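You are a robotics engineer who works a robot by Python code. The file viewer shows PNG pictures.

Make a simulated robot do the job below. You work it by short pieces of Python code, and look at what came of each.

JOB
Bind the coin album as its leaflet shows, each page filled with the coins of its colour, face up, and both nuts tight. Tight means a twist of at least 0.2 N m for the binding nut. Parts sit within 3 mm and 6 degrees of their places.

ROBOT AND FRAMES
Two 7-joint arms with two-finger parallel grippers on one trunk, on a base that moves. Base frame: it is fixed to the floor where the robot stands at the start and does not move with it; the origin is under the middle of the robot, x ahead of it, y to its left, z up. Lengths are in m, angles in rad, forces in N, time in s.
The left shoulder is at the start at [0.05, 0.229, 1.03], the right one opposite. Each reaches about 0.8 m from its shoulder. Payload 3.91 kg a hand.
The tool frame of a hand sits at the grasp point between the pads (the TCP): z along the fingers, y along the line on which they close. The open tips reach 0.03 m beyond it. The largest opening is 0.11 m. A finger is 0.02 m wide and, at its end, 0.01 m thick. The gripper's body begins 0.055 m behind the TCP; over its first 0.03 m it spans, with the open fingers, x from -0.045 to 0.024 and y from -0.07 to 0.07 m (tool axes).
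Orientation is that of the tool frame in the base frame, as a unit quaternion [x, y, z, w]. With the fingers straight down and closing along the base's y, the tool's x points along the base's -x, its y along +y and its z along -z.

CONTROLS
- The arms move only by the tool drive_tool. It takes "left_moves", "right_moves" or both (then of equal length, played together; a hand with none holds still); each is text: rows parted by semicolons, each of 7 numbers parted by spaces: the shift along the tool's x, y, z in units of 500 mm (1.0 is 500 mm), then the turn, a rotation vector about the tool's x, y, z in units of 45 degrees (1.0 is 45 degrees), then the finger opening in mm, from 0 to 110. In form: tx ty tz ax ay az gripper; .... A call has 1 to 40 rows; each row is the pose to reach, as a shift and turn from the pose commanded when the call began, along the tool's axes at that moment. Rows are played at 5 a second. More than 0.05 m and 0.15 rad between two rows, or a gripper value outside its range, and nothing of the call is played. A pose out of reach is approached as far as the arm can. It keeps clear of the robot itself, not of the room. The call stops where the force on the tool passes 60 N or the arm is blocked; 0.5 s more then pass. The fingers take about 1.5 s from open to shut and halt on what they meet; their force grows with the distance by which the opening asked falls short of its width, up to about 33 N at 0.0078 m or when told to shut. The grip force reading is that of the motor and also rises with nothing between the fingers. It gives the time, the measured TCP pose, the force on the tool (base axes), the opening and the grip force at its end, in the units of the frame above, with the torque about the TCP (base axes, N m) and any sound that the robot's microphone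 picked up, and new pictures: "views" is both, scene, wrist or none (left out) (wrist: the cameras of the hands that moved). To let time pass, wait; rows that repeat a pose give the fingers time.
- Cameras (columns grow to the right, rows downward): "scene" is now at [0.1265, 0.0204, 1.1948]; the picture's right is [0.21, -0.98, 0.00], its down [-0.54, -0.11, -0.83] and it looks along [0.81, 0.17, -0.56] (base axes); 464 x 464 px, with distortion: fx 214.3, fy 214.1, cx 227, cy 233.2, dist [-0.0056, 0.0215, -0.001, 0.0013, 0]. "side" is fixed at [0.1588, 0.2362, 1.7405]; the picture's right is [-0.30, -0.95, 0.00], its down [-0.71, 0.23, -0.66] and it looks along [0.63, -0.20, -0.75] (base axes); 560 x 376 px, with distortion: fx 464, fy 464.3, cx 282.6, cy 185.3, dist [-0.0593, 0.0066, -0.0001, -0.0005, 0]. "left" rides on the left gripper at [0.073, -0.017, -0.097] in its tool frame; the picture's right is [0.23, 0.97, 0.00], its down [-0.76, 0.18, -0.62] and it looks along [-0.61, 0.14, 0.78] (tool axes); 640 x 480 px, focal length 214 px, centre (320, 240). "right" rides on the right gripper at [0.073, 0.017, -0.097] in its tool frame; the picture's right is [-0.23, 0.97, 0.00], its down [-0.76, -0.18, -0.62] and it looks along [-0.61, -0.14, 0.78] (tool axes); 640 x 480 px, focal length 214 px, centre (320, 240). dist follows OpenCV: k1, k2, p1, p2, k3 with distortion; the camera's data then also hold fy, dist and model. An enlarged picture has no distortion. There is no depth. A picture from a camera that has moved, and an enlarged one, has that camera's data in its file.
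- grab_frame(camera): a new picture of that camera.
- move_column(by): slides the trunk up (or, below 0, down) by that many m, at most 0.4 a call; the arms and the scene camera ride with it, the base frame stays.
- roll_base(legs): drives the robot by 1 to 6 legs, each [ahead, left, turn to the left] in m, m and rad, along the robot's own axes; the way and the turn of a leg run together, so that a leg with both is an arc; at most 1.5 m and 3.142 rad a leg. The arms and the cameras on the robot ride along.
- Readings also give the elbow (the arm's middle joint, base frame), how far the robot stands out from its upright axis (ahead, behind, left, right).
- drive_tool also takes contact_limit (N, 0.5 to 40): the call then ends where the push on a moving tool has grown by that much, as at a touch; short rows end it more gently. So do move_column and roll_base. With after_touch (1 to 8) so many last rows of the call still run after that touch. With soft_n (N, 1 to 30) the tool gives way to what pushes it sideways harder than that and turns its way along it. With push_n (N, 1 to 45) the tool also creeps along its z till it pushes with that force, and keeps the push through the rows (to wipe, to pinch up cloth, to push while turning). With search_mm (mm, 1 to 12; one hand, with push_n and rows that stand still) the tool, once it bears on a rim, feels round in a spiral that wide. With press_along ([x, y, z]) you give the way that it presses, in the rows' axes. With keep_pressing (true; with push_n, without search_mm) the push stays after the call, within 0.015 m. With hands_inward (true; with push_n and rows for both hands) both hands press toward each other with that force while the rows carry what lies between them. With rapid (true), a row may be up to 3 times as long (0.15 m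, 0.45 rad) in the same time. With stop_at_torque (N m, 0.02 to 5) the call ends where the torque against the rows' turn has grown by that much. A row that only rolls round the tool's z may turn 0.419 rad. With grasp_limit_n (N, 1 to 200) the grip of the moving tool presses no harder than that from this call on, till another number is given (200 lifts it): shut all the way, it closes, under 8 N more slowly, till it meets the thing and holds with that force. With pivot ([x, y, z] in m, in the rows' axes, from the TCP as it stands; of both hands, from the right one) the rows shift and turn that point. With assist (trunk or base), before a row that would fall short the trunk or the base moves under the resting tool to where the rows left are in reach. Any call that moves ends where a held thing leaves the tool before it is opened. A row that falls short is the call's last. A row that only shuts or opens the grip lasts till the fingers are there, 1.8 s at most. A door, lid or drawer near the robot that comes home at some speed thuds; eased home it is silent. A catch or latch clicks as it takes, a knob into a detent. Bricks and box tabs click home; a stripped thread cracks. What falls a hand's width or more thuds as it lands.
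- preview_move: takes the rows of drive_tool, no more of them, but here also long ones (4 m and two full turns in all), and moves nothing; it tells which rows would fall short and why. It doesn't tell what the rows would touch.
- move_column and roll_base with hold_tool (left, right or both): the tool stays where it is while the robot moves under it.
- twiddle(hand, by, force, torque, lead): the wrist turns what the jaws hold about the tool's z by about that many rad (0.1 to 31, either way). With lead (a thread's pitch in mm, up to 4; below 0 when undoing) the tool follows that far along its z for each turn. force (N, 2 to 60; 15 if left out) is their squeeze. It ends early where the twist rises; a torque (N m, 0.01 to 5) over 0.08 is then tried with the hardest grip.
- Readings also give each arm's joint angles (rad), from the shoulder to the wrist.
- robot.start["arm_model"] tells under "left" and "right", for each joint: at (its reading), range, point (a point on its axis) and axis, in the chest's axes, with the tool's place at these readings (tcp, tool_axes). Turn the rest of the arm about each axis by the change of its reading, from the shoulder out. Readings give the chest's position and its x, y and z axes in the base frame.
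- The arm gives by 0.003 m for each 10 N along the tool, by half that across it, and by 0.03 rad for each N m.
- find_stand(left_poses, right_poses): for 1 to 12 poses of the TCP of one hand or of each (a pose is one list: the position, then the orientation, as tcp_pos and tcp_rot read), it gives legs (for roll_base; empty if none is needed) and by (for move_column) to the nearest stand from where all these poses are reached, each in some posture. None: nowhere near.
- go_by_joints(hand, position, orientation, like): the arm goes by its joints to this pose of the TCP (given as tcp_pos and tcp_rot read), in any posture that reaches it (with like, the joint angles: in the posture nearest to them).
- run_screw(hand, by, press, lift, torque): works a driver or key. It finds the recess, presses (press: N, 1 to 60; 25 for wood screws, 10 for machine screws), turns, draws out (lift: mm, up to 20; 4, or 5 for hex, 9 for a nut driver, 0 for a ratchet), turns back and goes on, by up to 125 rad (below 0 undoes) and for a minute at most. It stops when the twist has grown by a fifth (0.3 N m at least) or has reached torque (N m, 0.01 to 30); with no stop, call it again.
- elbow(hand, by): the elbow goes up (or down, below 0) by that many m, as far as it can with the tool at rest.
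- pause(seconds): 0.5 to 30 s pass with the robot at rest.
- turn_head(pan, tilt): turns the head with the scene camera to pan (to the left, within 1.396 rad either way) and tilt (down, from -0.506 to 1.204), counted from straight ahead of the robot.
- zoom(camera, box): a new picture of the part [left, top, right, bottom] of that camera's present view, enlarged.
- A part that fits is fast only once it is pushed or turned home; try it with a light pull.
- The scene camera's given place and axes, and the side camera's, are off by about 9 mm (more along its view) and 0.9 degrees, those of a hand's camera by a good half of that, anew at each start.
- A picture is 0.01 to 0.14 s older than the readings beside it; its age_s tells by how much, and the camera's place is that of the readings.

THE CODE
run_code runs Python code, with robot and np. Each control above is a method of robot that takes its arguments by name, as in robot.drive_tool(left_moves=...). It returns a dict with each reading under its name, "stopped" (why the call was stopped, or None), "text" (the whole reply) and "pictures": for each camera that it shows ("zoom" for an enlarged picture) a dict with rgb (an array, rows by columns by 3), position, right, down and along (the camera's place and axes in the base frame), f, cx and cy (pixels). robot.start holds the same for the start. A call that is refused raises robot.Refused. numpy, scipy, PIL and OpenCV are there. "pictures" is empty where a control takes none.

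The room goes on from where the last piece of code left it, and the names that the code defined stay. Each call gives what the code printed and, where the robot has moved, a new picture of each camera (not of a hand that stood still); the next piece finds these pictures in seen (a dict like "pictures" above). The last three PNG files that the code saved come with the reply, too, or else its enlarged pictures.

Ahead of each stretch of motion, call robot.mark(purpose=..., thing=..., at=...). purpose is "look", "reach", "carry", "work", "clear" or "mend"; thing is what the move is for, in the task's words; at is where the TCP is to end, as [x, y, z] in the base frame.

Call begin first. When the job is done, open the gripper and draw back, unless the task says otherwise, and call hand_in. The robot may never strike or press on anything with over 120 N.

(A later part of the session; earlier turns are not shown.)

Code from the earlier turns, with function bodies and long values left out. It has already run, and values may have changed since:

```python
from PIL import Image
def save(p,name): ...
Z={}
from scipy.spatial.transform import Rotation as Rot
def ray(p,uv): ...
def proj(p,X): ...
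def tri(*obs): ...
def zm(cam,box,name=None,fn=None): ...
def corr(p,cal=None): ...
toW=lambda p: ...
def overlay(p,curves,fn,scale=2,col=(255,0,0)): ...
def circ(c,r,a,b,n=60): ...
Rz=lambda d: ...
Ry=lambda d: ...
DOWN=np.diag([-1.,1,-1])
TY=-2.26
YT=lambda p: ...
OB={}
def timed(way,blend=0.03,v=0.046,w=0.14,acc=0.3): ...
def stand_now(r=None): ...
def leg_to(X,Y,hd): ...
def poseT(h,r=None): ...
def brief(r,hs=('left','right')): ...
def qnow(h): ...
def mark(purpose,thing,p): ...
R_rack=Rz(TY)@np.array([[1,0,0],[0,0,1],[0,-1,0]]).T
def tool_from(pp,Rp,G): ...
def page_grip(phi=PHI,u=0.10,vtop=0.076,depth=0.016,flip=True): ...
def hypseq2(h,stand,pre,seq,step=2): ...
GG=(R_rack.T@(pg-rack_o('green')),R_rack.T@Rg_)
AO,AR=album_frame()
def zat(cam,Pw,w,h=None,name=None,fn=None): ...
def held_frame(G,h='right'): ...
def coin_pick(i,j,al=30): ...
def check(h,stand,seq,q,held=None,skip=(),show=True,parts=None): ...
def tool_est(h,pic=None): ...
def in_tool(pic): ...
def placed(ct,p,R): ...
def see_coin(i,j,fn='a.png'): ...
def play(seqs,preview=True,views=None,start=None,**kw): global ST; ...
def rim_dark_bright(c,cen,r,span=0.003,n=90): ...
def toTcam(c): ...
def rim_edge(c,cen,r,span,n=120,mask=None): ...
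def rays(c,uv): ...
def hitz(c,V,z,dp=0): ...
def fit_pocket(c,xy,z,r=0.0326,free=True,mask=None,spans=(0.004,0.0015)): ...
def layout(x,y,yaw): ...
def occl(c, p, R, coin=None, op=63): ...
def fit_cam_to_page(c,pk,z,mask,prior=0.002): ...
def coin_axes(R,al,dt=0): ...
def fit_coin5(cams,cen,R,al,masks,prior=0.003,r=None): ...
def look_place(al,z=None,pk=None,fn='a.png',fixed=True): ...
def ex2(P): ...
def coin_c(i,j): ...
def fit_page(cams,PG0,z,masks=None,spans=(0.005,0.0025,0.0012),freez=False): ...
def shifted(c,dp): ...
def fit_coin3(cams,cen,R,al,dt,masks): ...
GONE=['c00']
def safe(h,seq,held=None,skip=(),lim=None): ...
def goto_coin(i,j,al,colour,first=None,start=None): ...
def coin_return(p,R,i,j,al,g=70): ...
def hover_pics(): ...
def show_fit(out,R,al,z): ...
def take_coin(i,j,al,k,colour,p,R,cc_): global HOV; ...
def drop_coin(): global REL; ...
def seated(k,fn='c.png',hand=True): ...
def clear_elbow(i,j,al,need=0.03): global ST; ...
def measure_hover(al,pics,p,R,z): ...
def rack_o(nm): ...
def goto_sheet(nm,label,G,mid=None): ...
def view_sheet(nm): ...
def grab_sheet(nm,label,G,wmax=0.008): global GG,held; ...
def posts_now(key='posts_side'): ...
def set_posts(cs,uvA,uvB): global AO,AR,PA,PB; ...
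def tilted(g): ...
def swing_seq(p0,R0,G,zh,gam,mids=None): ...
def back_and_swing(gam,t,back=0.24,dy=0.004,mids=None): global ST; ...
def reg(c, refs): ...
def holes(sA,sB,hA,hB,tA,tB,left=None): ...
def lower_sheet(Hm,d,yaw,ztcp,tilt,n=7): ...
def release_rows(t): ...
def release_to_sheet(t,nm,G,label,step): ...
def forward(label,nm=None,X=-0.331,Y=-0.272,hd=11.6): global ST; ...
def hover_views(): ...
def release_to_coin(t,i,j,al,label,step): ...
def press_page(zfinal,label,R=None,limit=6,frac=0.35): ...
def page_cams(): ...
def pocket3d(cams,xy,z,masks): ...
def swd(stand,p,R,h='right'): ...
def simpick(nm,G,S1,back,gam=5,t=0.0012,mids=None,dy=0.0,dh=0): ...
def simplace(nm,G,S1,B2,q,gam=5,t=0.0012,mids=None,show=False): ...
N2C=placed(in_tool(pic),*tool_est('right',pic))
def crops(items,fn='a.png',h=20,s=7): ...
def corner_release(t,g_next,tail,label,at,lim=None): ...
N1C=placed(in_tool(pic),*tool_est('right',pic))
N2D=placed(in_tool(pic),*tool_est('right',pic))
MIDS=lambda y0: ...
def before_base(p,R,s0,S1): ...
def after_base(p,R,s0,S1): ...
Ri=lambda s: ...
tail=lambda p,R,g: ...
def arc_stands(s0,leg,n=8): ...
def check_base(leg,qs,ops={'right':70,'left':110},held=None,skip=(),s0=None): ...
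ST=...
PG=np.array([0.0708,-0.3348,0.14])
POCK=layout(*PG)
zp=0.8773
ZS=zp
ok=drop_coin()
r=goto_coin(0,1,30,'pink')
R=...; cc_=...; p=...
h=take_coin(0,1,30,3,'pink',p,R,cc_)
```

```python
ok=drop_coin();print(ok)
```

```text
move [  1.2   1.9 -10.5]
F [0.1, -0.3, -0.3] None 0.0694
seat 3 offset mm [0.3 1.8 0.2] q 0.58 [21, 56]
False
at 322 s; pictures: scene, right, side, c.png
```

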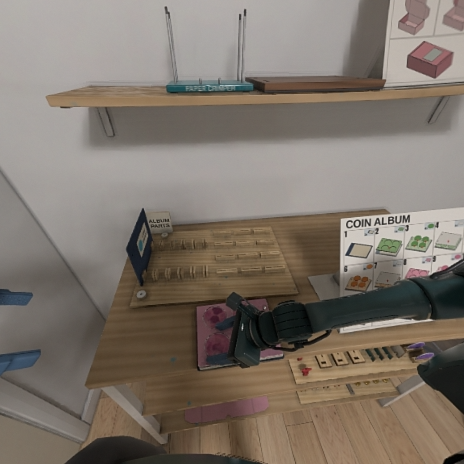

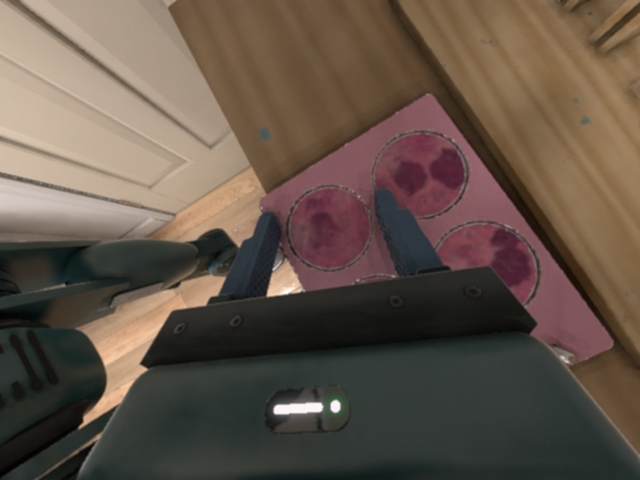

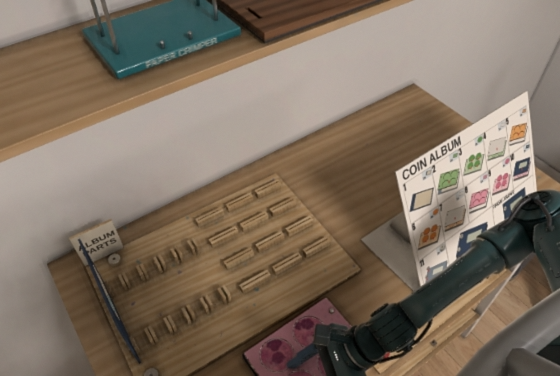

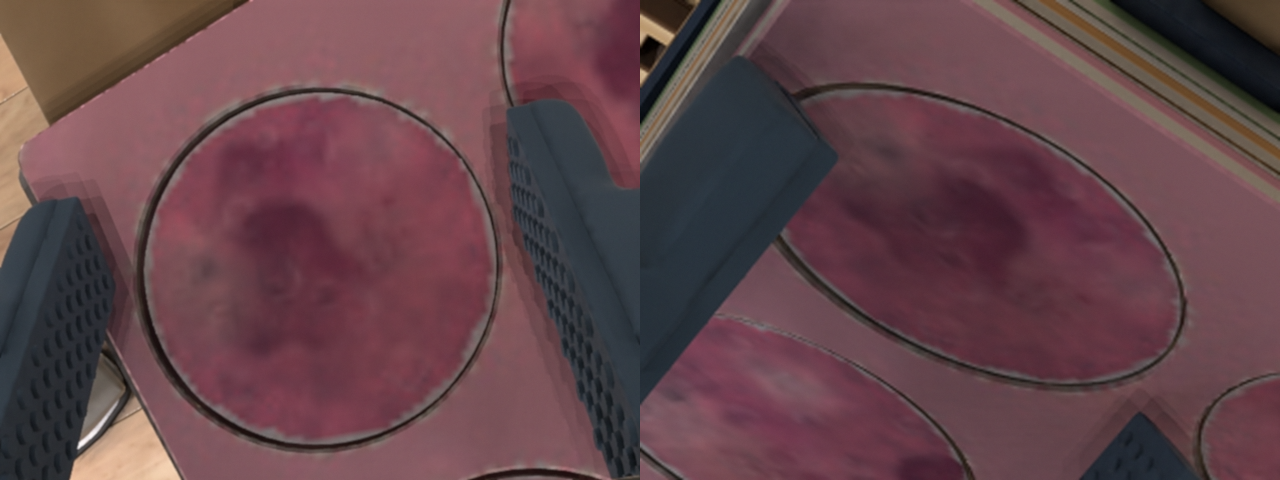

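```python
OB['posts']=(np.r_[AO[:2],0.875],(0.004,0.049,0.0127),AR)
GK=page_grip(phi=35,u=0.175,vtop=0.081,depth=0.019)
S1=(-0.334,-0.266,35,1.265);s0=stand_now();p,R=tool_est('right');gp,Rp=tool_from(rack_o('cover'),R_rack,GK);pre=gp-Rp[:,2]*0.07
print(swd(S1,gp,Rp))
pre0,R0=before_base(pre,Rp,s0,S1);print(pre0)
rv=Rot.from_matrix(R0@R.T).as_rotvec();Ri=lambda s:Rot.from_rotvec(rv*s).as_matrix()@R
seq=timed([(p,R,69.5),(p+[0.01,0,0.05],R,69.5),(np.array([0.17,(p[1]+pre0[1])/2,1.055]),Ri(0.7),26),(pre0,R0,26)],blend=0.03)
q=check('right',s0,seq[2:],qnow('right'),skip=GONE)
leg=leg_to(*S1[:3]);check_base(leg,{'right':q,'left':qnow('left')},ops={'right':26,'left':110})
q=check('right',S1,timed([(pre,Rp,26),(gp,Rp,26),(gp+[0,0,0.05],Rp,26)]),q,skip=GONE+['cover'])
MK=lambda y0:[((0.12,(y0-0.26)/2,1.07),60,15),((0.055,-0.26,1.005),90,55)]
for b in (0.26,0.28,0.30): simplace('cover',GK,S1,(S1[0]-b,S1[1]+0.004,35,1.265),q,t=0.0046,mids=MK(-0.08),show=True)
print(hypseq2('right',S1,[],[(pre,Rp,0),(gp+[0.004,0.004,0],Rp,0),(gp+[0,0,0.05],Rp,0)],step=1))
```

```text
0.5890644923146956
[ 0.3922 -0.3862  1.0907]
16 rows; err 0.0; marg 0.20 j4@3; fing 59 album@0; body 90 posts@0; cam 99 shelf@15; wrist 49 shelf@15; arm 49 shelf@15 | elb [ 0.06 -0.53  1.22]
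r fing 34 cover; r body 82 cover; r cam 99 shelf; r wrist 47 shelf; r arm 47 shelf; l fing 127 handle; l body 123 handle; l cam 127 handle; l wrist 114 lwall; l arm 34 lwall
6 rows; err 0.0; marg 0.42 j5@2; fing 97 sign@2; body 138 shelf@0; cam 106 shelf@0; wrist 51 shelf@5; arm 51 shelf@5 | elb [ 0.13 -0.32  1.22]
[-0.594 -0.262 35.     1.265] end [-0.27  0.34  0.02  1.57 -2.86 -0.31 -1.43] marg [0.85 0.65 1.24 0.52 0.   0.68 1.47] min|q6| 0.01
24 rows; err 1.6; marg 0.00 j5@23; fing 14 album@23; body 21 album@20; cam 128 album@23; wrist 73 album@23; held 9 posts@23; arm 105 album@23 | elb [-0.41 -0.54  0.98]
[-0.614 -0.262 35.     1.265] end [-0.21  0.37  0.01  1.52 -2.86 -0.31 -1.4 ] marg [0.9  0.68 1.26 0.59 0.   0.68 1.5 ] min|q6| 0.02
24 rows; err 1.0; marg 0.00 j5@23; fing 14 album@23; body 21 album@20; cam 128 album@23; wrist 73 album@23; held 9 posts@23; arm 105 album@23 | elb [-0.41 -0.54  0.98]
[-0.634 -0.262 35.     1.265] end [-0.16  0.4  -0.01  1.45 -2.86 -0.32 -1.37] marg [0.96 0.71 1.28 0.67 0.   0.68 1.53] min|q6| 0.03
24 rows; err 0.2; marg 0.00 j5@23; fing 14 album@23; body 21 album@20; cam 128 album@23; wrist 73 album@23; held 9 posts@23; arm 105 album@23 | elb [-0.42 -0.54  0.98]
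every row is in reach
at 322 s; pictures: scene, side
```

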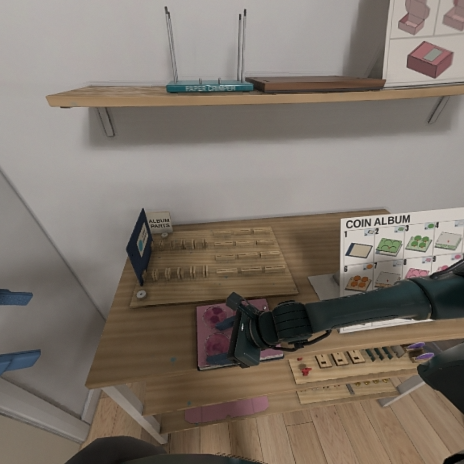

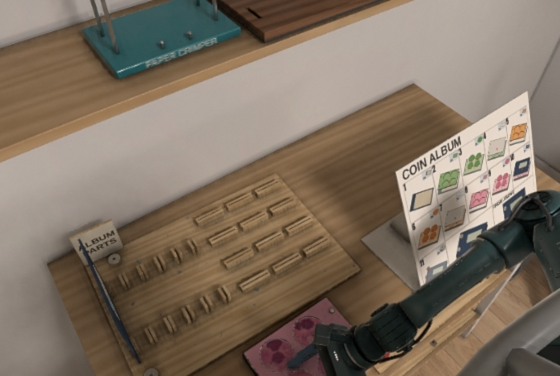

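```python
if safe('right',seq[2:]):
    mark('reach','front cover',gp);r=play({'right':seq},start={'right':(p,R)},views='none');brief(ST,['right'])
    if r is not None and not ST['stopped']:
        zat('scene',toW(np.r_[PG[:2],zp]),95,name='pinkfull',fn='c.png')
        ST=robot.roll_base(legs=[leg_to(*S1[:3])]);brief(ST,['right','left']);CV=view_sheet('cover')
        cs=posts_now();save(Z['posts_side'],'b.png')
```

```text
16 rows; err 0.0; marg 0.20 j4@3; fing 59 album@0; body 90 posts@0; cam 99 shelf@15; wrist 49 shelf@15; arm 49 shelf@15 | elb [ 0.06 -0.53  1.22]
t 326.3 stopped: None stand [-0.334 -0.273 11.66   1.267]
right T [ 0.3926 -0.3866  1.0912] z [ 0.5206 -0.2488 -0.8167] w 0.0262 gf 0.0 F [-0.6 -0.4  0.1] M [-0.02 -0.02 -0.02] q [1.365, 0.403, -1.215, 1.012, -2.449, 1.47, 1.196] elb [ 0.06 -0.53  1.21]
>> right joints allow a turn about the tool's z of: [1.92, -4.363]
t 328.0 stopped: None stand [-0.334 -0.265 35.113  1.267]
right T [ 0.3773 -0.0818  1.0895] z [ 0.5773 -0.0205 -0.8163] w 0.0262 gf 0.0 F [ 0.2 -0.6  0.8] M [ 0.03 -0.01  0.  ] q [1.365, 0.403, -1.215, 1.012, -2.45, 1.47, 1.197] elb [ 0.13 -0.34  1.21]
left T [-0.1394  0.1206  1.117 ] z [ 0.5529 -0.3738 -0.7447] w 0.11 gf 0.0 F [0.1 0.3 0.5] M [ 0.    0.   -0.01] q [1.648, 1.405, -1.686, 2.243, -1.26, 0.864, 2.641] elb [-0.54  0.24  1.27]
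at 328 s; pictures: scene, right, left, side, c.png, a.png, b.png
```

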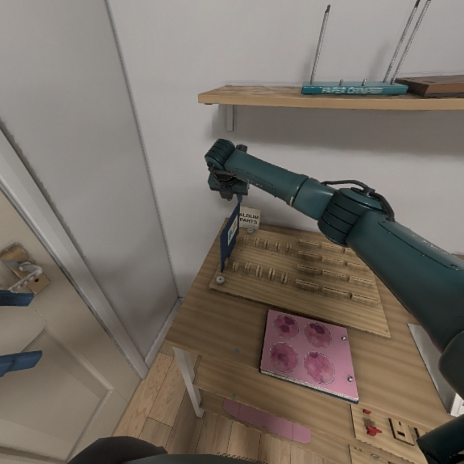

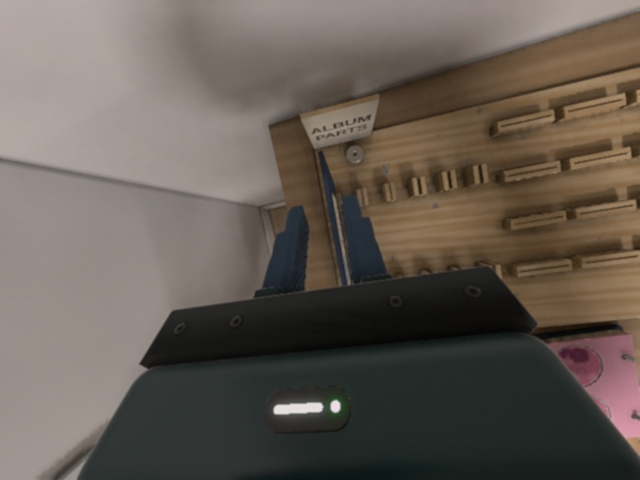

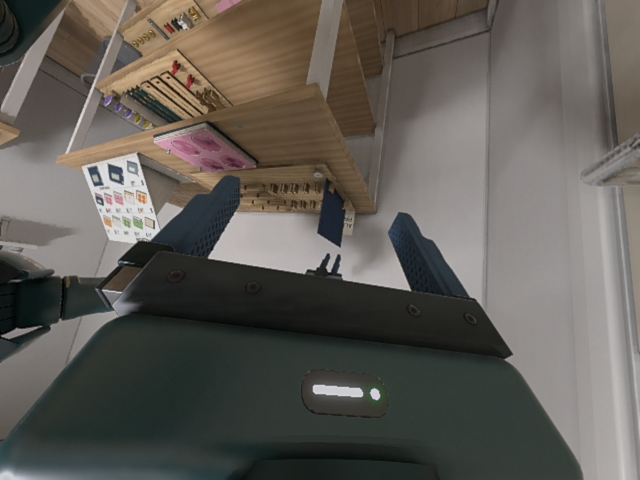

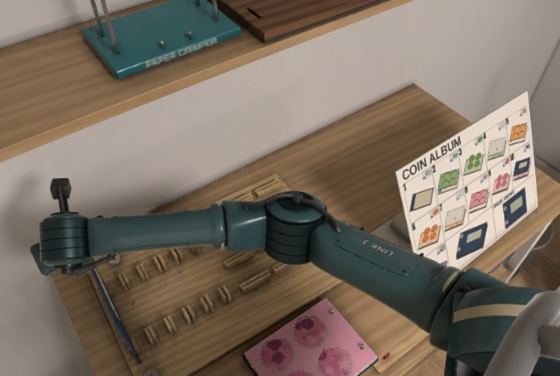

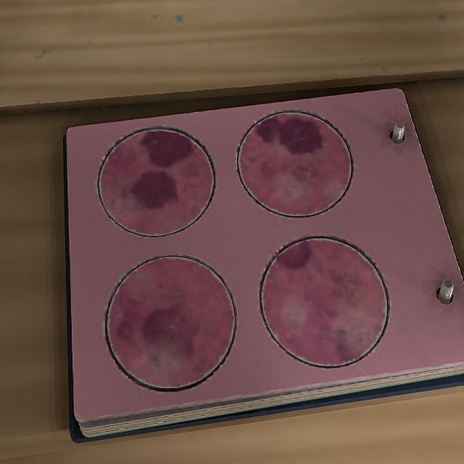

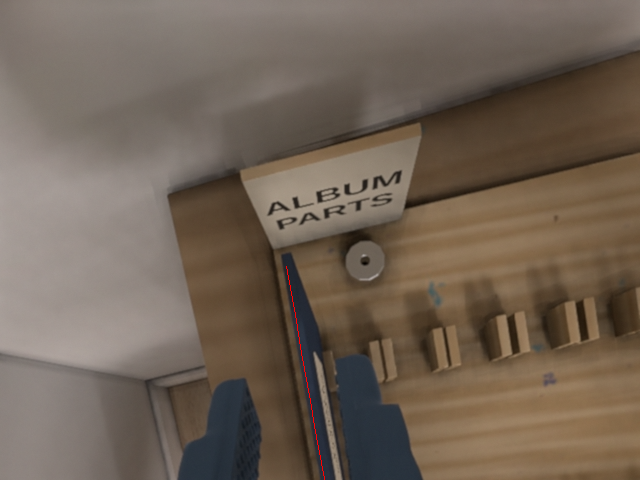

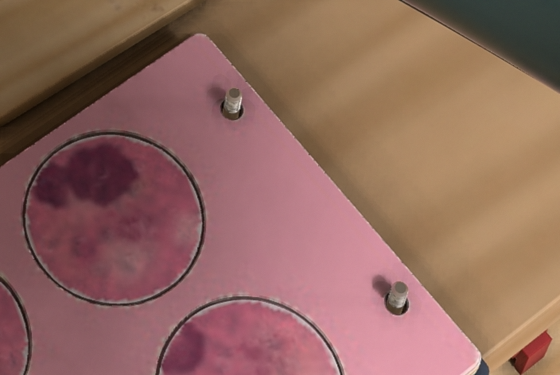

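```python
set_posts(cs,(400.2,287.3),(234.2,93.2));OB['posts']=(np.r_[AO[:2],0.875],(0.004,0.049,0.0127),AR)
pic=zm('right',[318,128,388,181],'rN2e');N2E=placed(in_tool(pic),*tool_est('right',pic))
ok=grab_sheet('cover','front cover',GK);print(ok)
p,R=tool_est('right');o,Rs=held_frame(GG)
c=toTcam(corr(zat('left',toW(o+Rs[:,0]*0.087),150,name='cv_left')))
overlay(c,[np.array([[-0.018,-0.081,0],[0.191,-0.081,0],[0.191,0.081,0],[-0.018,0.081,0],[-0.018,-0.081,0]])@Rs.T+o],'a.png',scale=1)
zm('right',[270,150,380,240],'cvgrip','b.png')
```

```text
posts [ 0.0271 -0.4355  0.8877] [ 0.1168 -0.4353  0.8877] 0.08969616097834582
grip 0.0035 33.0 [0.0, 0.2, 0.4] None
t 331.2 stopped: None stand [-0.334 -0.265 35.134  1.267]
right T [ 0.4183 -0.0826  1.0836] z [ 0.5726 -0.0286 -0.8193] w 0.0034 gf 33.1 F [ 0.3  0.1 -1.1] M [-0.02 -0.09 -0.01] q [1.401, 0.316, -1.216, 0.726, -2.433, 1.335, 1.07] elb [ 0.13 -0.32  1.22]
>> right joints allow a turn about the tool's z of: [2.094, -4.189]
True
at 331 s; pictures: scene, right, side, a.png, b.png
```

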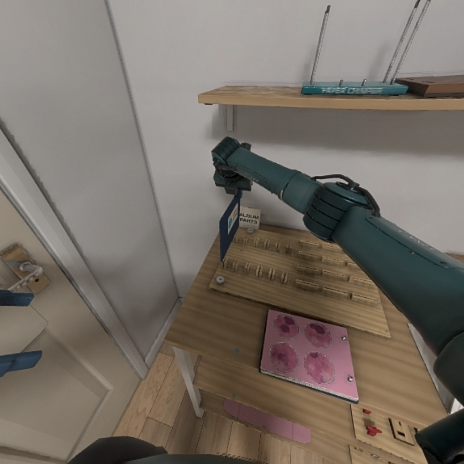

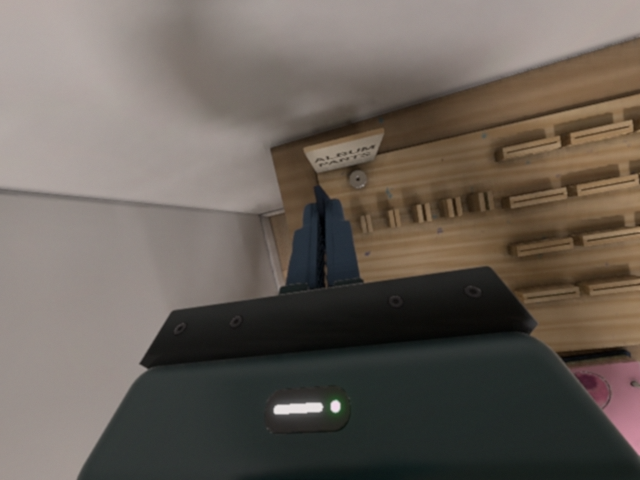

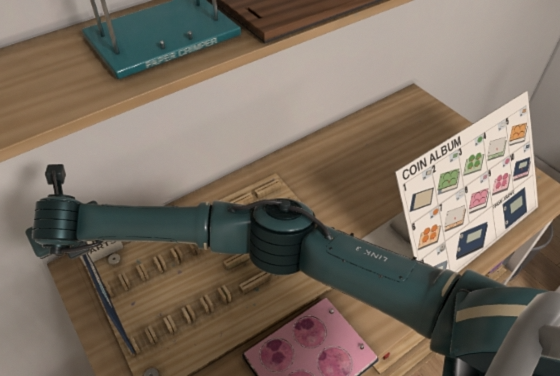

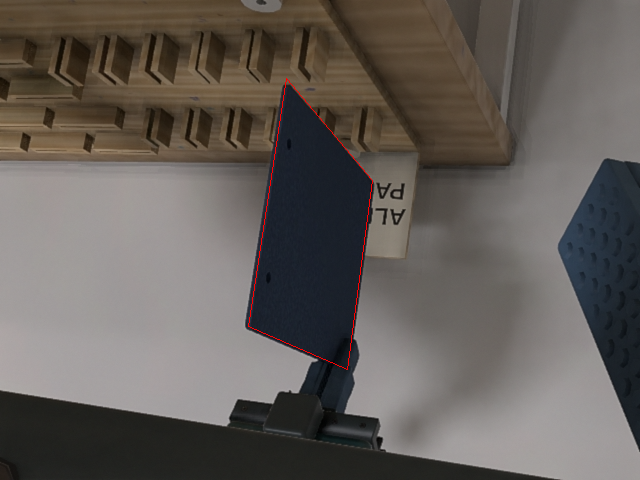

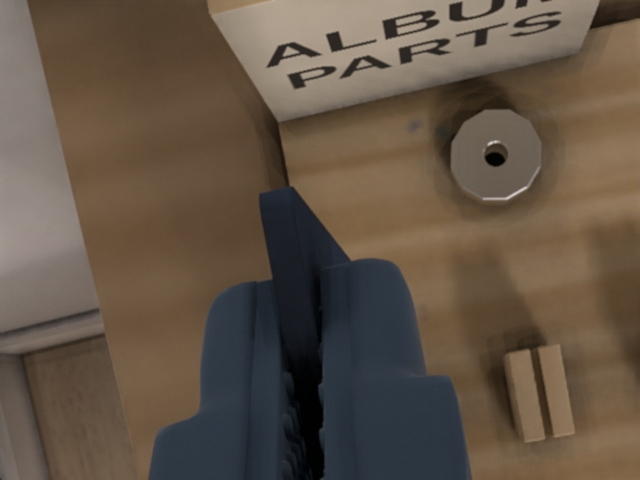

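```python
pic=Z['cvgrip'];N2F=placed(in_tool(pic),*tool_est('right',pic))
r=back_and_swing(4.6,0.0046+0.004,back=0.27,dy=0.002,mids=MK(-0.08))
if r is not None: hover_views()
```

```text
24 rows; err 1.3; marg 0.00 j5@23; fing 16 album@23; body 21 album@20; cam 128 album@23; wrist 73 album@23; held 11 posts@23; arm 105 album@23 | elb [-0.41 -0.54  0.98]
every row is in reach
t 333.6 stopped: None stand [-0.605 -0.265 35.142  1.267]
t 339.6 stopped: None stand [-0.605 -0.265 35.137  1.267]
right T [-0.0135 -0.2782  0.9105] z [0.8182 0.5734 0.0418] w 0.0034 gf 33.1 F [-0.3  0.4 -0.2] M [ 0.05  0.1  -0.01] q [-0.25, 0.387, 0.003, 1.604, -2.709, -0.26, -1.548] elb [-0.41 -0.55  0.98]
>> right joints allow a turn about the tool's z of: [5.061, -1.571]
at 340 s; pictures: scene, right, left, side, a.png, b.png, c.png
```

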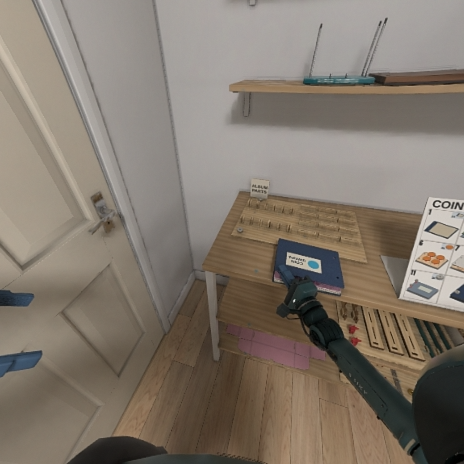

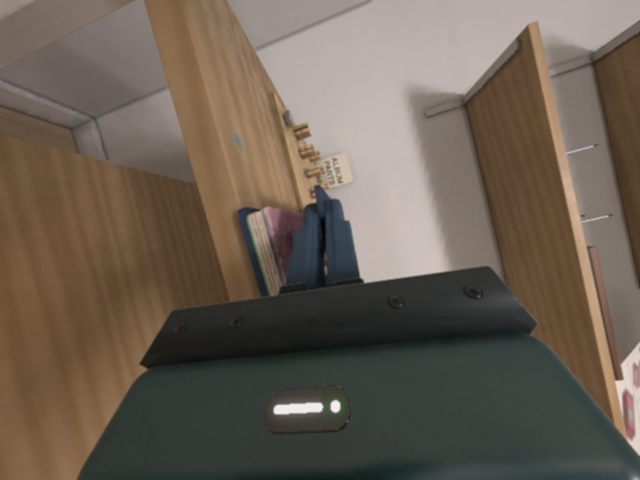

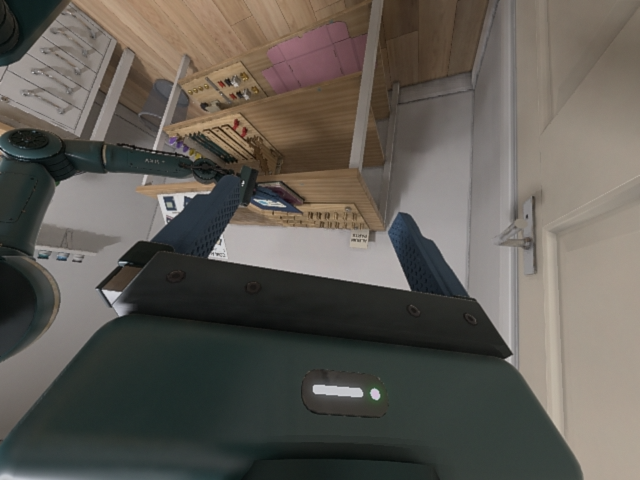

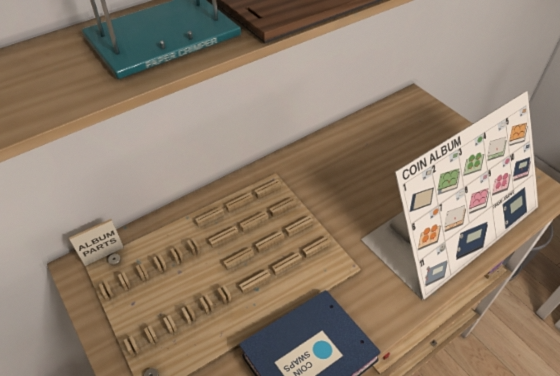

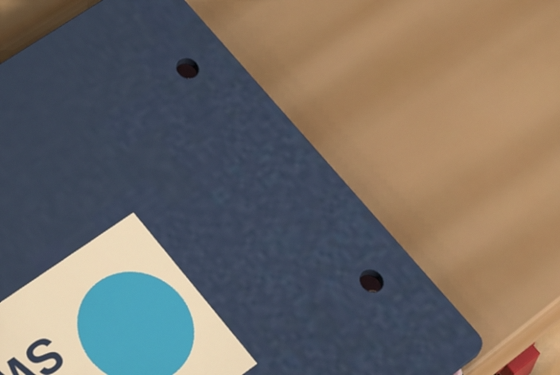

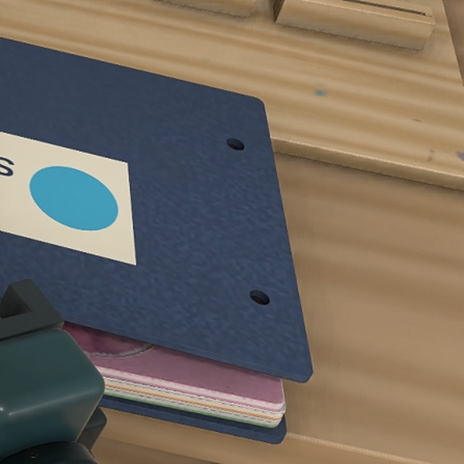

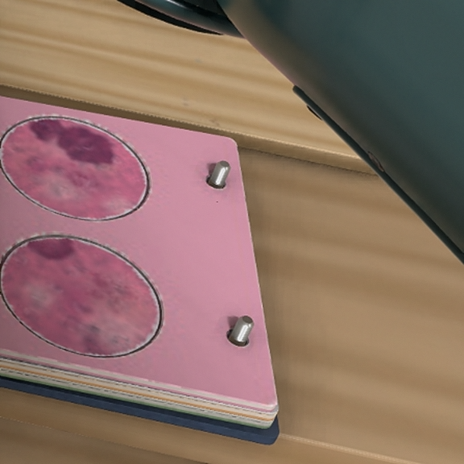

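```python
sA,sB,hA,hB,tA,tB=(371.3,280.3),(187.8,67.8),(259.5,297.3),(235.3,144.3),(246,319.5),(224.2,164)
crops([('H_side',sA),('H_side',sB),('H_scene',hA),('H_scene',hB)],'a.png');crops([('pre_scene',tA),('pre_scene',tB),('posts_side',(400.2,287.3)),('posts_side',(234.2,93.2))],'b.png')
Hm,d,yaw=holes(sA,sB,hA,hB,tA,tB)
for k in('pre_scene','H_scene'): print(k,Z[k]['cx'],Z[k]['cy'],Z[k]['f'],Z[k]['position'],Z[k]['along'])
```

```text
head fix [[0.3, 0.5, 0.1], [0.2, 0.8, -0.1]] axes differ 0.0004
A [ 0.0287 -0.4342  0.899 ] [0.0, 0.0] B [ 0.1184 -0.434   0.8982] [0.0, 0.0] span 0.08962054427439516
offset mm [ -1.6  -1.4 -10.9] yaw -0.01 model [ 0.0733 -0.4354  0.8976]
pre_scene -599.6 -45.0 1654.4 [-0.1102  0.0157  1.4258] [ 0.6385  0.4429 -0.6294]
H_scene -591.8 -45.0 1654.4 [-0.1101  0.0156  1.426 ] [ 0.6383  0.4428 -0.6298]
at 340 s; pictures: a.png, b.png
```

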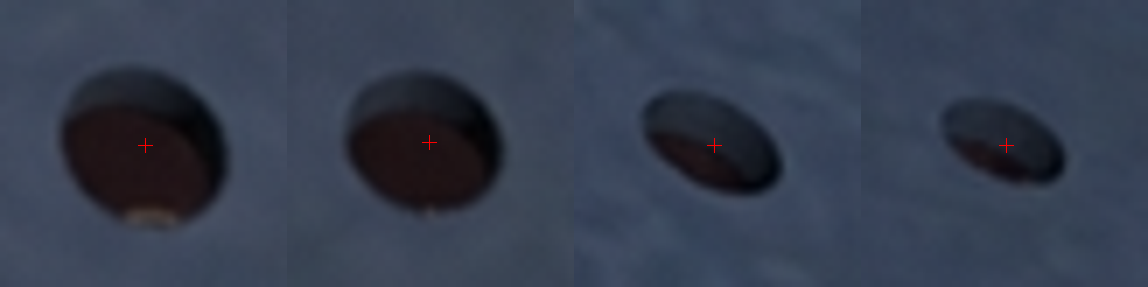

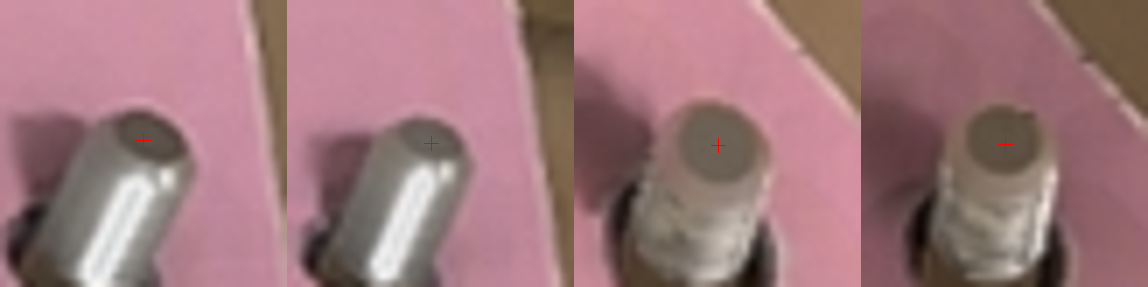

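```python
set_posts(cs,(400.2,287.0),(234.0,92.9))
Hm,d,yaw=holes((371.2,280.5),(187.3,67.7),(259.2,296.9),(234.9,143.8),(246.8,319.0),(224.5,163.3))
print(tool_est('right')[0],poseT('right')[0])
r=lower_sheet(Hm,d,yaw,ZS+0.0023+0.0174,0,n=6)
zm('right',[220,160,380,300],'rr','b.png');zat('scene',toW(AO+0.07*AR[:,0]),90,fn='c.png')
```

```text
posts [ 0.0272 -0.4356  0.8877] [ 0.1169 -0.4353  0.8877] 0.08975109079747091
head fix [[0.2, 0.7, -0.1], [0.1, 0.9, -0.3]] axes differ 0.0004
A [ 0.0287 -0.434   0.8989] [0.1, 0.1] B [ 0.1185 -0.4338  0.898 ] [0.1, 0.1] span 0.08980923944556514
offset mm [ -1.5  -1.6 -10.8] yaw 0.02 model [ 0.0733 -0.4354  0.8976]
[-0.0138 -0.2782  0.91  ] [-0.0135 -0.2782  0.9105]
holes go down by 13.5 to 0.885
t 341.2 stopped: None stand [-0.605 -0.265 35.142  1.267]
right T [-0.0153 -0.2799  0.8946] z [0.8182 0.5734 0.0418] w 0.0034 gf 33.1 F [-1.3  0.2 -0.5] M [0.05 0.06 0.01] q [-0.241, 0.443, -0.073, 1.553, -2.52, -0.335, -1.688] elb [-0.39 -0.56  0.99]
>> right joints allow a turn about the tool's z of: [5.061, -1.571]
at 341 s; pictures: scene, right, side, a.png, b.png, c.png
```

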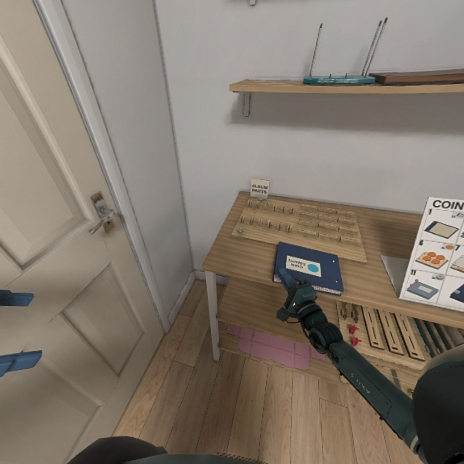

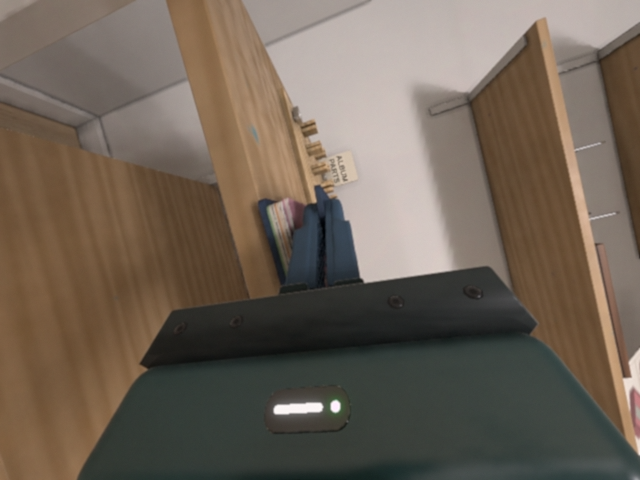

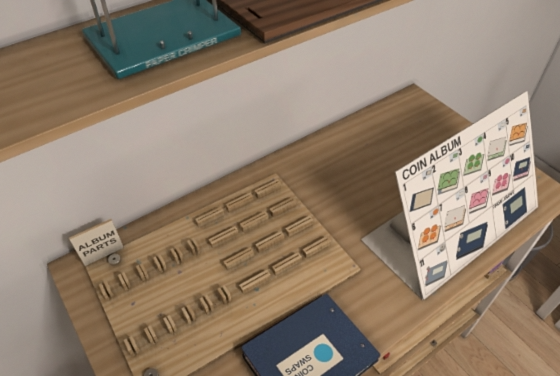

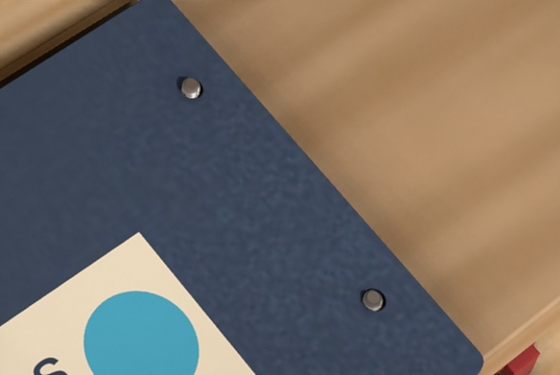

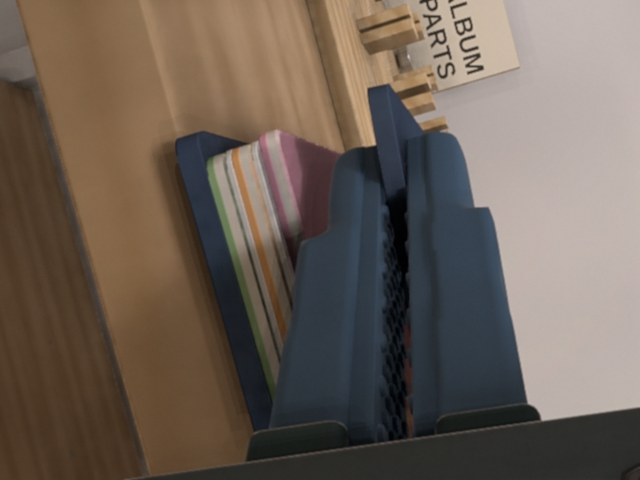

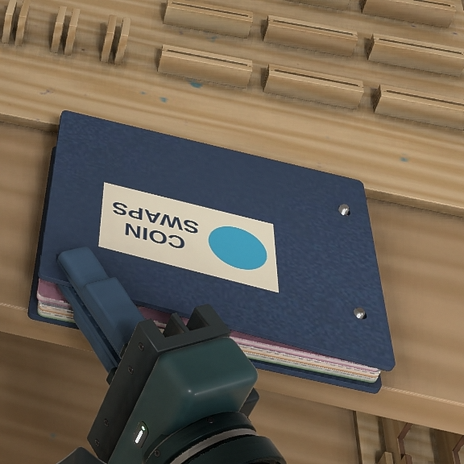

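```python
print(tool_est('right')[0],poseT('right')[0])
ims=[N2C['rgb'],N2D['rgb'],N2E['rgb'],N2F['rgb']]
Image.fromarray(np.vstack([np.hstack([i[:480,:630] for i in ims[:2]]),np.hstack([i[:480,:630] for i in ims[2:]])])).save('a.png');print([i.shape for i in ims])
```

```text
[-0.0149 -0.2802  0.895 ] [-0.0153 -0.2799  0.8946]
[(480, 640, 3), (480, 640, 3), (480, 640, 3), (480, 640, 3)]
at 341 s; pictures: a.png
```

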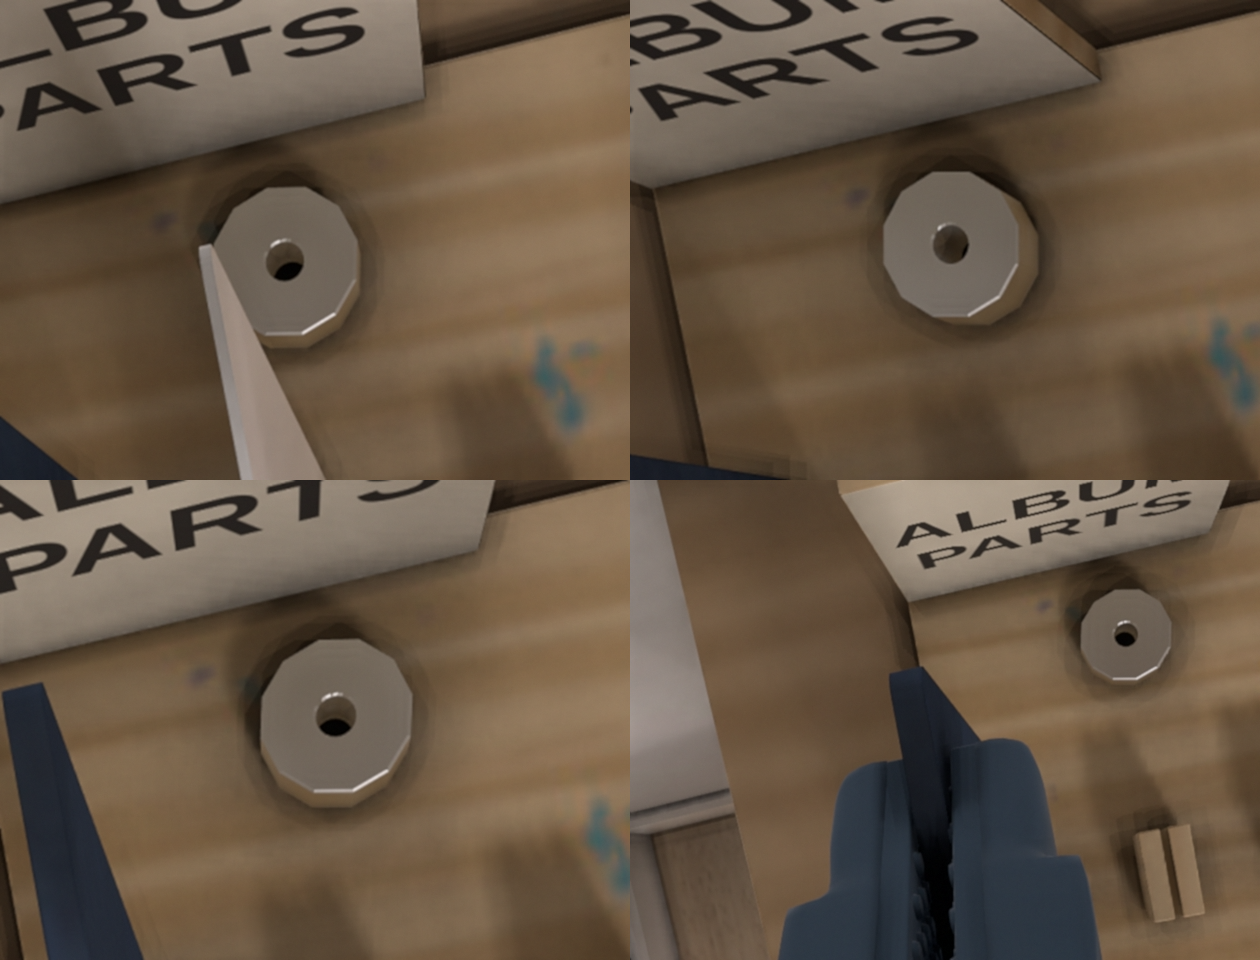

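```python
C4=[N2C,N2D,N2E,N2F]
N2,e=tri(*zip(C4,[(284,259),(320,243),(336,234),(496,153)]));print('nut2',N2,e)
print('sign corner',tri(*zip(C4,[(423,98),(471,78),(477,69),(577,53)])))
print('stain',tri(*zip(C4,[(162,222),(226,196),(201,196),(415,127)])))
# nut size from N2E
V=hitz(N2E,rays(N2E,[(317,160),(360,159),(395,181),(412,218),(410,258),(388,289),(353,309),(312,308),(277,290),(261,253),(264,214),(285,180)]),N2[2]);print(np.round(np.linalg.norm(V-V.mean(0),axis=1)*2000,1),V.mean(0),np.round(np.degrees(np.arctan2(*(V-V.mean(0))[:,1::-1].T))%30,0))
# height: top vertex against bottom vertex
tv=hitz(N2D,rays(N2D,[(388,259)]),N2[2])[0];o,v=ray(N2D,(408,265));s=((tv-o)[:2]@v[:2])/(v[:2]@v[:2]);print('bottom z',(o+s*v),tv)
N1=hitz(N1C,rays(N1C,[(315,257)]),N2[2])[0];print('nut1',N1)
tv=hitz(N1C,rays(N1C,[(384,266)]),N2[2])[0];o,v=ray(N1C,(408,272));s=((tv-o)[:2]@v[:2])/(v[:2]@v[:2]);print('bottom z',(o+s*v),tv)
V=hitz(N1C,rays(N1C,[(322,186),(355,199),(378,229),(384,266),(372,301),(345,324),(311,330),(278,318),(255,288),(250,251),(261,217),(288,193)]),N2[2]);print(np.round(np.linalg.norm(V-V.mean(0),axis=1)*2000,1),V.mean(0),np.round(np.degrees(np.arctan2(*(V-V.mean(0))[:,1::-1].T))%30,0))
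# sign top
print('sign top right front', tri((CV,(421,135)),(placed(in_tool(Z['sheetpic']),*tool_est('right')),(421,135))) if False else '')
o,v=ray(CV,(421,135));cb=tri(*zip(C4,[(423,98),(471,78),(477,69),(577,53)]))[0];s=((cb-o)[:2]@v[:2])/(v[:2]@v[:2]);print('sign top if upright',o+s*v)
```

```text
nut2 [ 0.4851 -0.1281  0.8794] [0.3, 0.1, 0.2, 0.4]
sign corner (array([ 0.5097, -0.1579,  0.8666]), [0.3, 0.6, 0.3, 0.8])
stain (array([ 0.501 , -0.1079,  0.8677]), [0.1, 0.4, 0.1, 0.5])
[25.7 25.6 25.6 25.5 26.1 25.4 25.2 24.9 26.1 25.5 25.4 25.5] [ 0.4849 -0.1282  0.8794] [ 2. 30. 28. 27. 28.  1.  1. 29. 29. 28. 29. 30.]
bottom z [ 0.4799 -0.1399  0.8709] [ 0.4794 -0.1395  0.8794]
nut1 [ 0.2096 -0.0861  0.8794]
bottom z [ 0.205  -0.0985  0.8704] [ 0.2049 -0.0984  0.8794]
[25.7 25.7 25.7 25.8 25.8 25.4 25.4 25.9 25.9 25.6 25.7 25.4] [ 0.2092 -0.0863  0.8794] [10. 10. 10. 10. 10. 11. 10. 10. 10. 10. 11. 10.]
sign top right front 
sign top if upright [ 0.5095 -0.1582  0.966 ]
at 341 s; pictures: none, as the robot has not moved
```

```python
p,R=tool_est('right');f=placed(in_tool(dict(robot.grab_frame(camera='right')['pictures']['right'],cam='right')),p,R);u,v=proj(f,N1-[0,0,0.006])[0];print(u,v)
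pic=zm('right',[u-32,v-24,u+32,v+24],'n1side');c=placed(in_tool(pic),p,R);save(pic,'b.png')
ex,ey=np.eye(3)[:2]
overlay(c,[circ(N1,0.0128,ex,ey),circ(N1-[0,0,0.009],0.0128,ex,ey),circ(N1-[0,0,0.0125],0.0128,ex,ey)],'a.png',scale=1)
zat('scene',toW(N1),24,fn='c.png')
```

```text
297.415450979119 116.36410274973544
at 341 s; pictures: b.png, a.png, c.png
```

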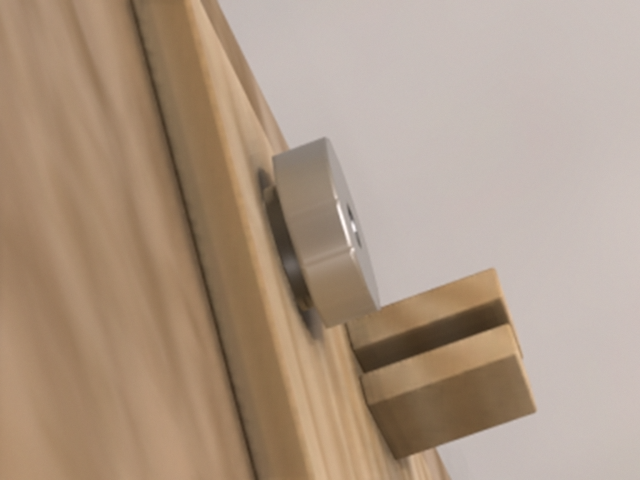

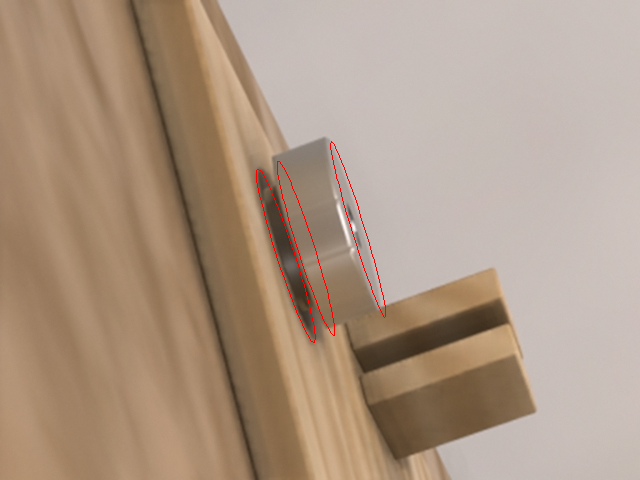

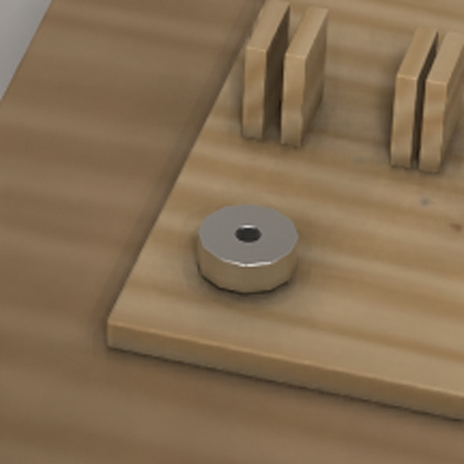

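```python
ZTRAY=0.8667
N1=np.array([0.2094,-0.0862,0.8792]);N2=np.array([0.485,-0.1281,0.8792])
OB['sign']=(np.array([0.5135,-0.1215,0.916]),(0.003,0.038,0.05),Rz(TY))
OB['slots']=(np.r_[YT([0.0835+0.087,-0.118,0])[:2],0.877],(0.075,0.11,0.011),Rz(TY));print(OB['slots'][0])
def nut_grip(N,al,psi,zlow):
    R=Rz(psi)@Ry(-al)@DOWN@Rz(180);f=np.array([np.cos(np.radians(psi)),np.sin(np.radians(psi)),0])
    if al==0: return np.r_[N[:2],zlow]-R[:,2]*0.03,R
    return np.r_[N[:2],zlow]-f*0.0025-R@[-0.01,0,0.03],R
S2=(-0.334,-0.262,42,1.267);s0=stand_now()
gp,Rp=nut_grip(N2,42,15,0.8702);pre=gp-Rp[:,2]*0.08;print(gp,swd(S2,gp,Rp))
pre0,R0=before_base(pre,Rp,s0,S2);print(pre0)
p,R=tool_est('right');g=12.3
rv=Rot.from_matrix(R0@R.T).as_rotvec();print(np.degrees(np.linalg.norm(rv)),np.round(rv,2));Ri=lambda s:Rot.from_rotvec(rv*s).as_matrix()@R
tail=lambda p,R,g:[(p+R[:,0]*0.055+[0.005,0,0.06],Ri(0.25),g),((p+R[:,0]*0.05+pre0)/2+[0,0,0.045],Ri(0.7),38),(pre0,R0,38)]
seq=timed([(p,R,g),(p+R[:,0]*0.046,R,g,0.5)]+tail(p,R,g),blend=0.01)
ZC=0.882;OB['album']=(np.r_[(AO+AR[:,0]*0.086)[:2],(0.857+ZC)/2],(0.104,0.082,(ZC-0.857)/2),AR)
q=check('right',s0,seq[3:],qnow('right'),skip=GONE);print(np.round(q,2))
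leg=leg_to(*S2[:3]);check_base(leg,{'right':q,'left':qnow('left')},ops={'right':38,'left':110})
q=check('right',S2,timed([(pre,Rp,38),(gp,Rp,38)]),q,skip=GONE);print(np.round(q,2))
print(hypseq2('right',S2,[],[(pre,Rp,0),(gp+[0.004,0.004,0],Rp,0)],step=1))
SD=np.array([0.208,-0.20,0.8792]);sp,sR=nut_grip(SD,42,15,0.8702);up,uR=nut_grip(SD,0,15,0.8702)
sq=timed([(gp,Rp,25),(gp+[-0.01,0,0.04],Rp,25),(sp+[0.02,0,0.045],sR,25),(sp,sR,25),(up,uR,34)],blend=0.01)
q=check('right',S2,sq,q,skip=GONE+['tray']);print(np.round(q,2))
for X in (-0.41,-0.43,-0.45):
  S3=(X,-0.262,42,1.267)
  for nm,P_ in (('A',PA),('B',PB),('n1',N1)):
    a_,b_=nut_grip(P_,0,15,0.89 if nm!='n1' else 0.87);print(X,nm,round(swd(S3,a_,b_),3),end=' | ')
  print()
```

```text
[ 0.3441 -0.1816  0.877 ]
[ 0.4704 -0.132   0.8992] 0.5893027386735349
[ 0.156  -0.2392  0.9586]
108.90962033612897 [ 1.1   1.22 -0.96]
16 rows; err 164.2; marg 0.02 j2@3; fing 23 album@0; body 58 album@0; cam 160 album@0; wrist 109 album@0; arm 46 album@12 | elb [-0.21 -0.2   1.26]
[ 1.58 -0.21  2.4   1.08 -2.81 -0.04 -2.54]
r fing 25 slots; r body 50 slots; r cam 131 sign; r wrist 101 slots; r arm 127 slots; l fing 102 handle; l body 107 handle; l cam 146 lwall; l wrist 103 lwall; l arm 72 lwall
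5 rows; err 86.9; marg 0.02 j7@3; fing 2 tray@4; body 22 slots@4; cam 55 sign@4; wrist 68 slots@4; arm 93 slots@4 | elb [ 0.11 -0.24  1.18]
[ 1.32  0.12  2.4   0.41 -2.38 -0.32 -2.99]
every row is in reach
16 rows; err 230.2; marg 0.00 j2@14; fing 9 sign@0; body 30 album@8; cam 66 sign@0; wrist 78 slots@0; arm 75 slots@8 | elb [ 0.   -0.13  1.27]
[ 1.62 -0.39  2.4   1.25 -2.27 -0.86 -2.99]
-0.41 A 0.295 | -0.41 B 0.373 | -0.41 n1 0.56 | 
-0.43 A 0.312 | -0.43 B 0.391 | -0.43 n1 0.575 | 
-0.45 A 0.329 | -0.45 B 0.41 | -0.45 n1 0.591 |
at 341 s; pictures: scene, side
```

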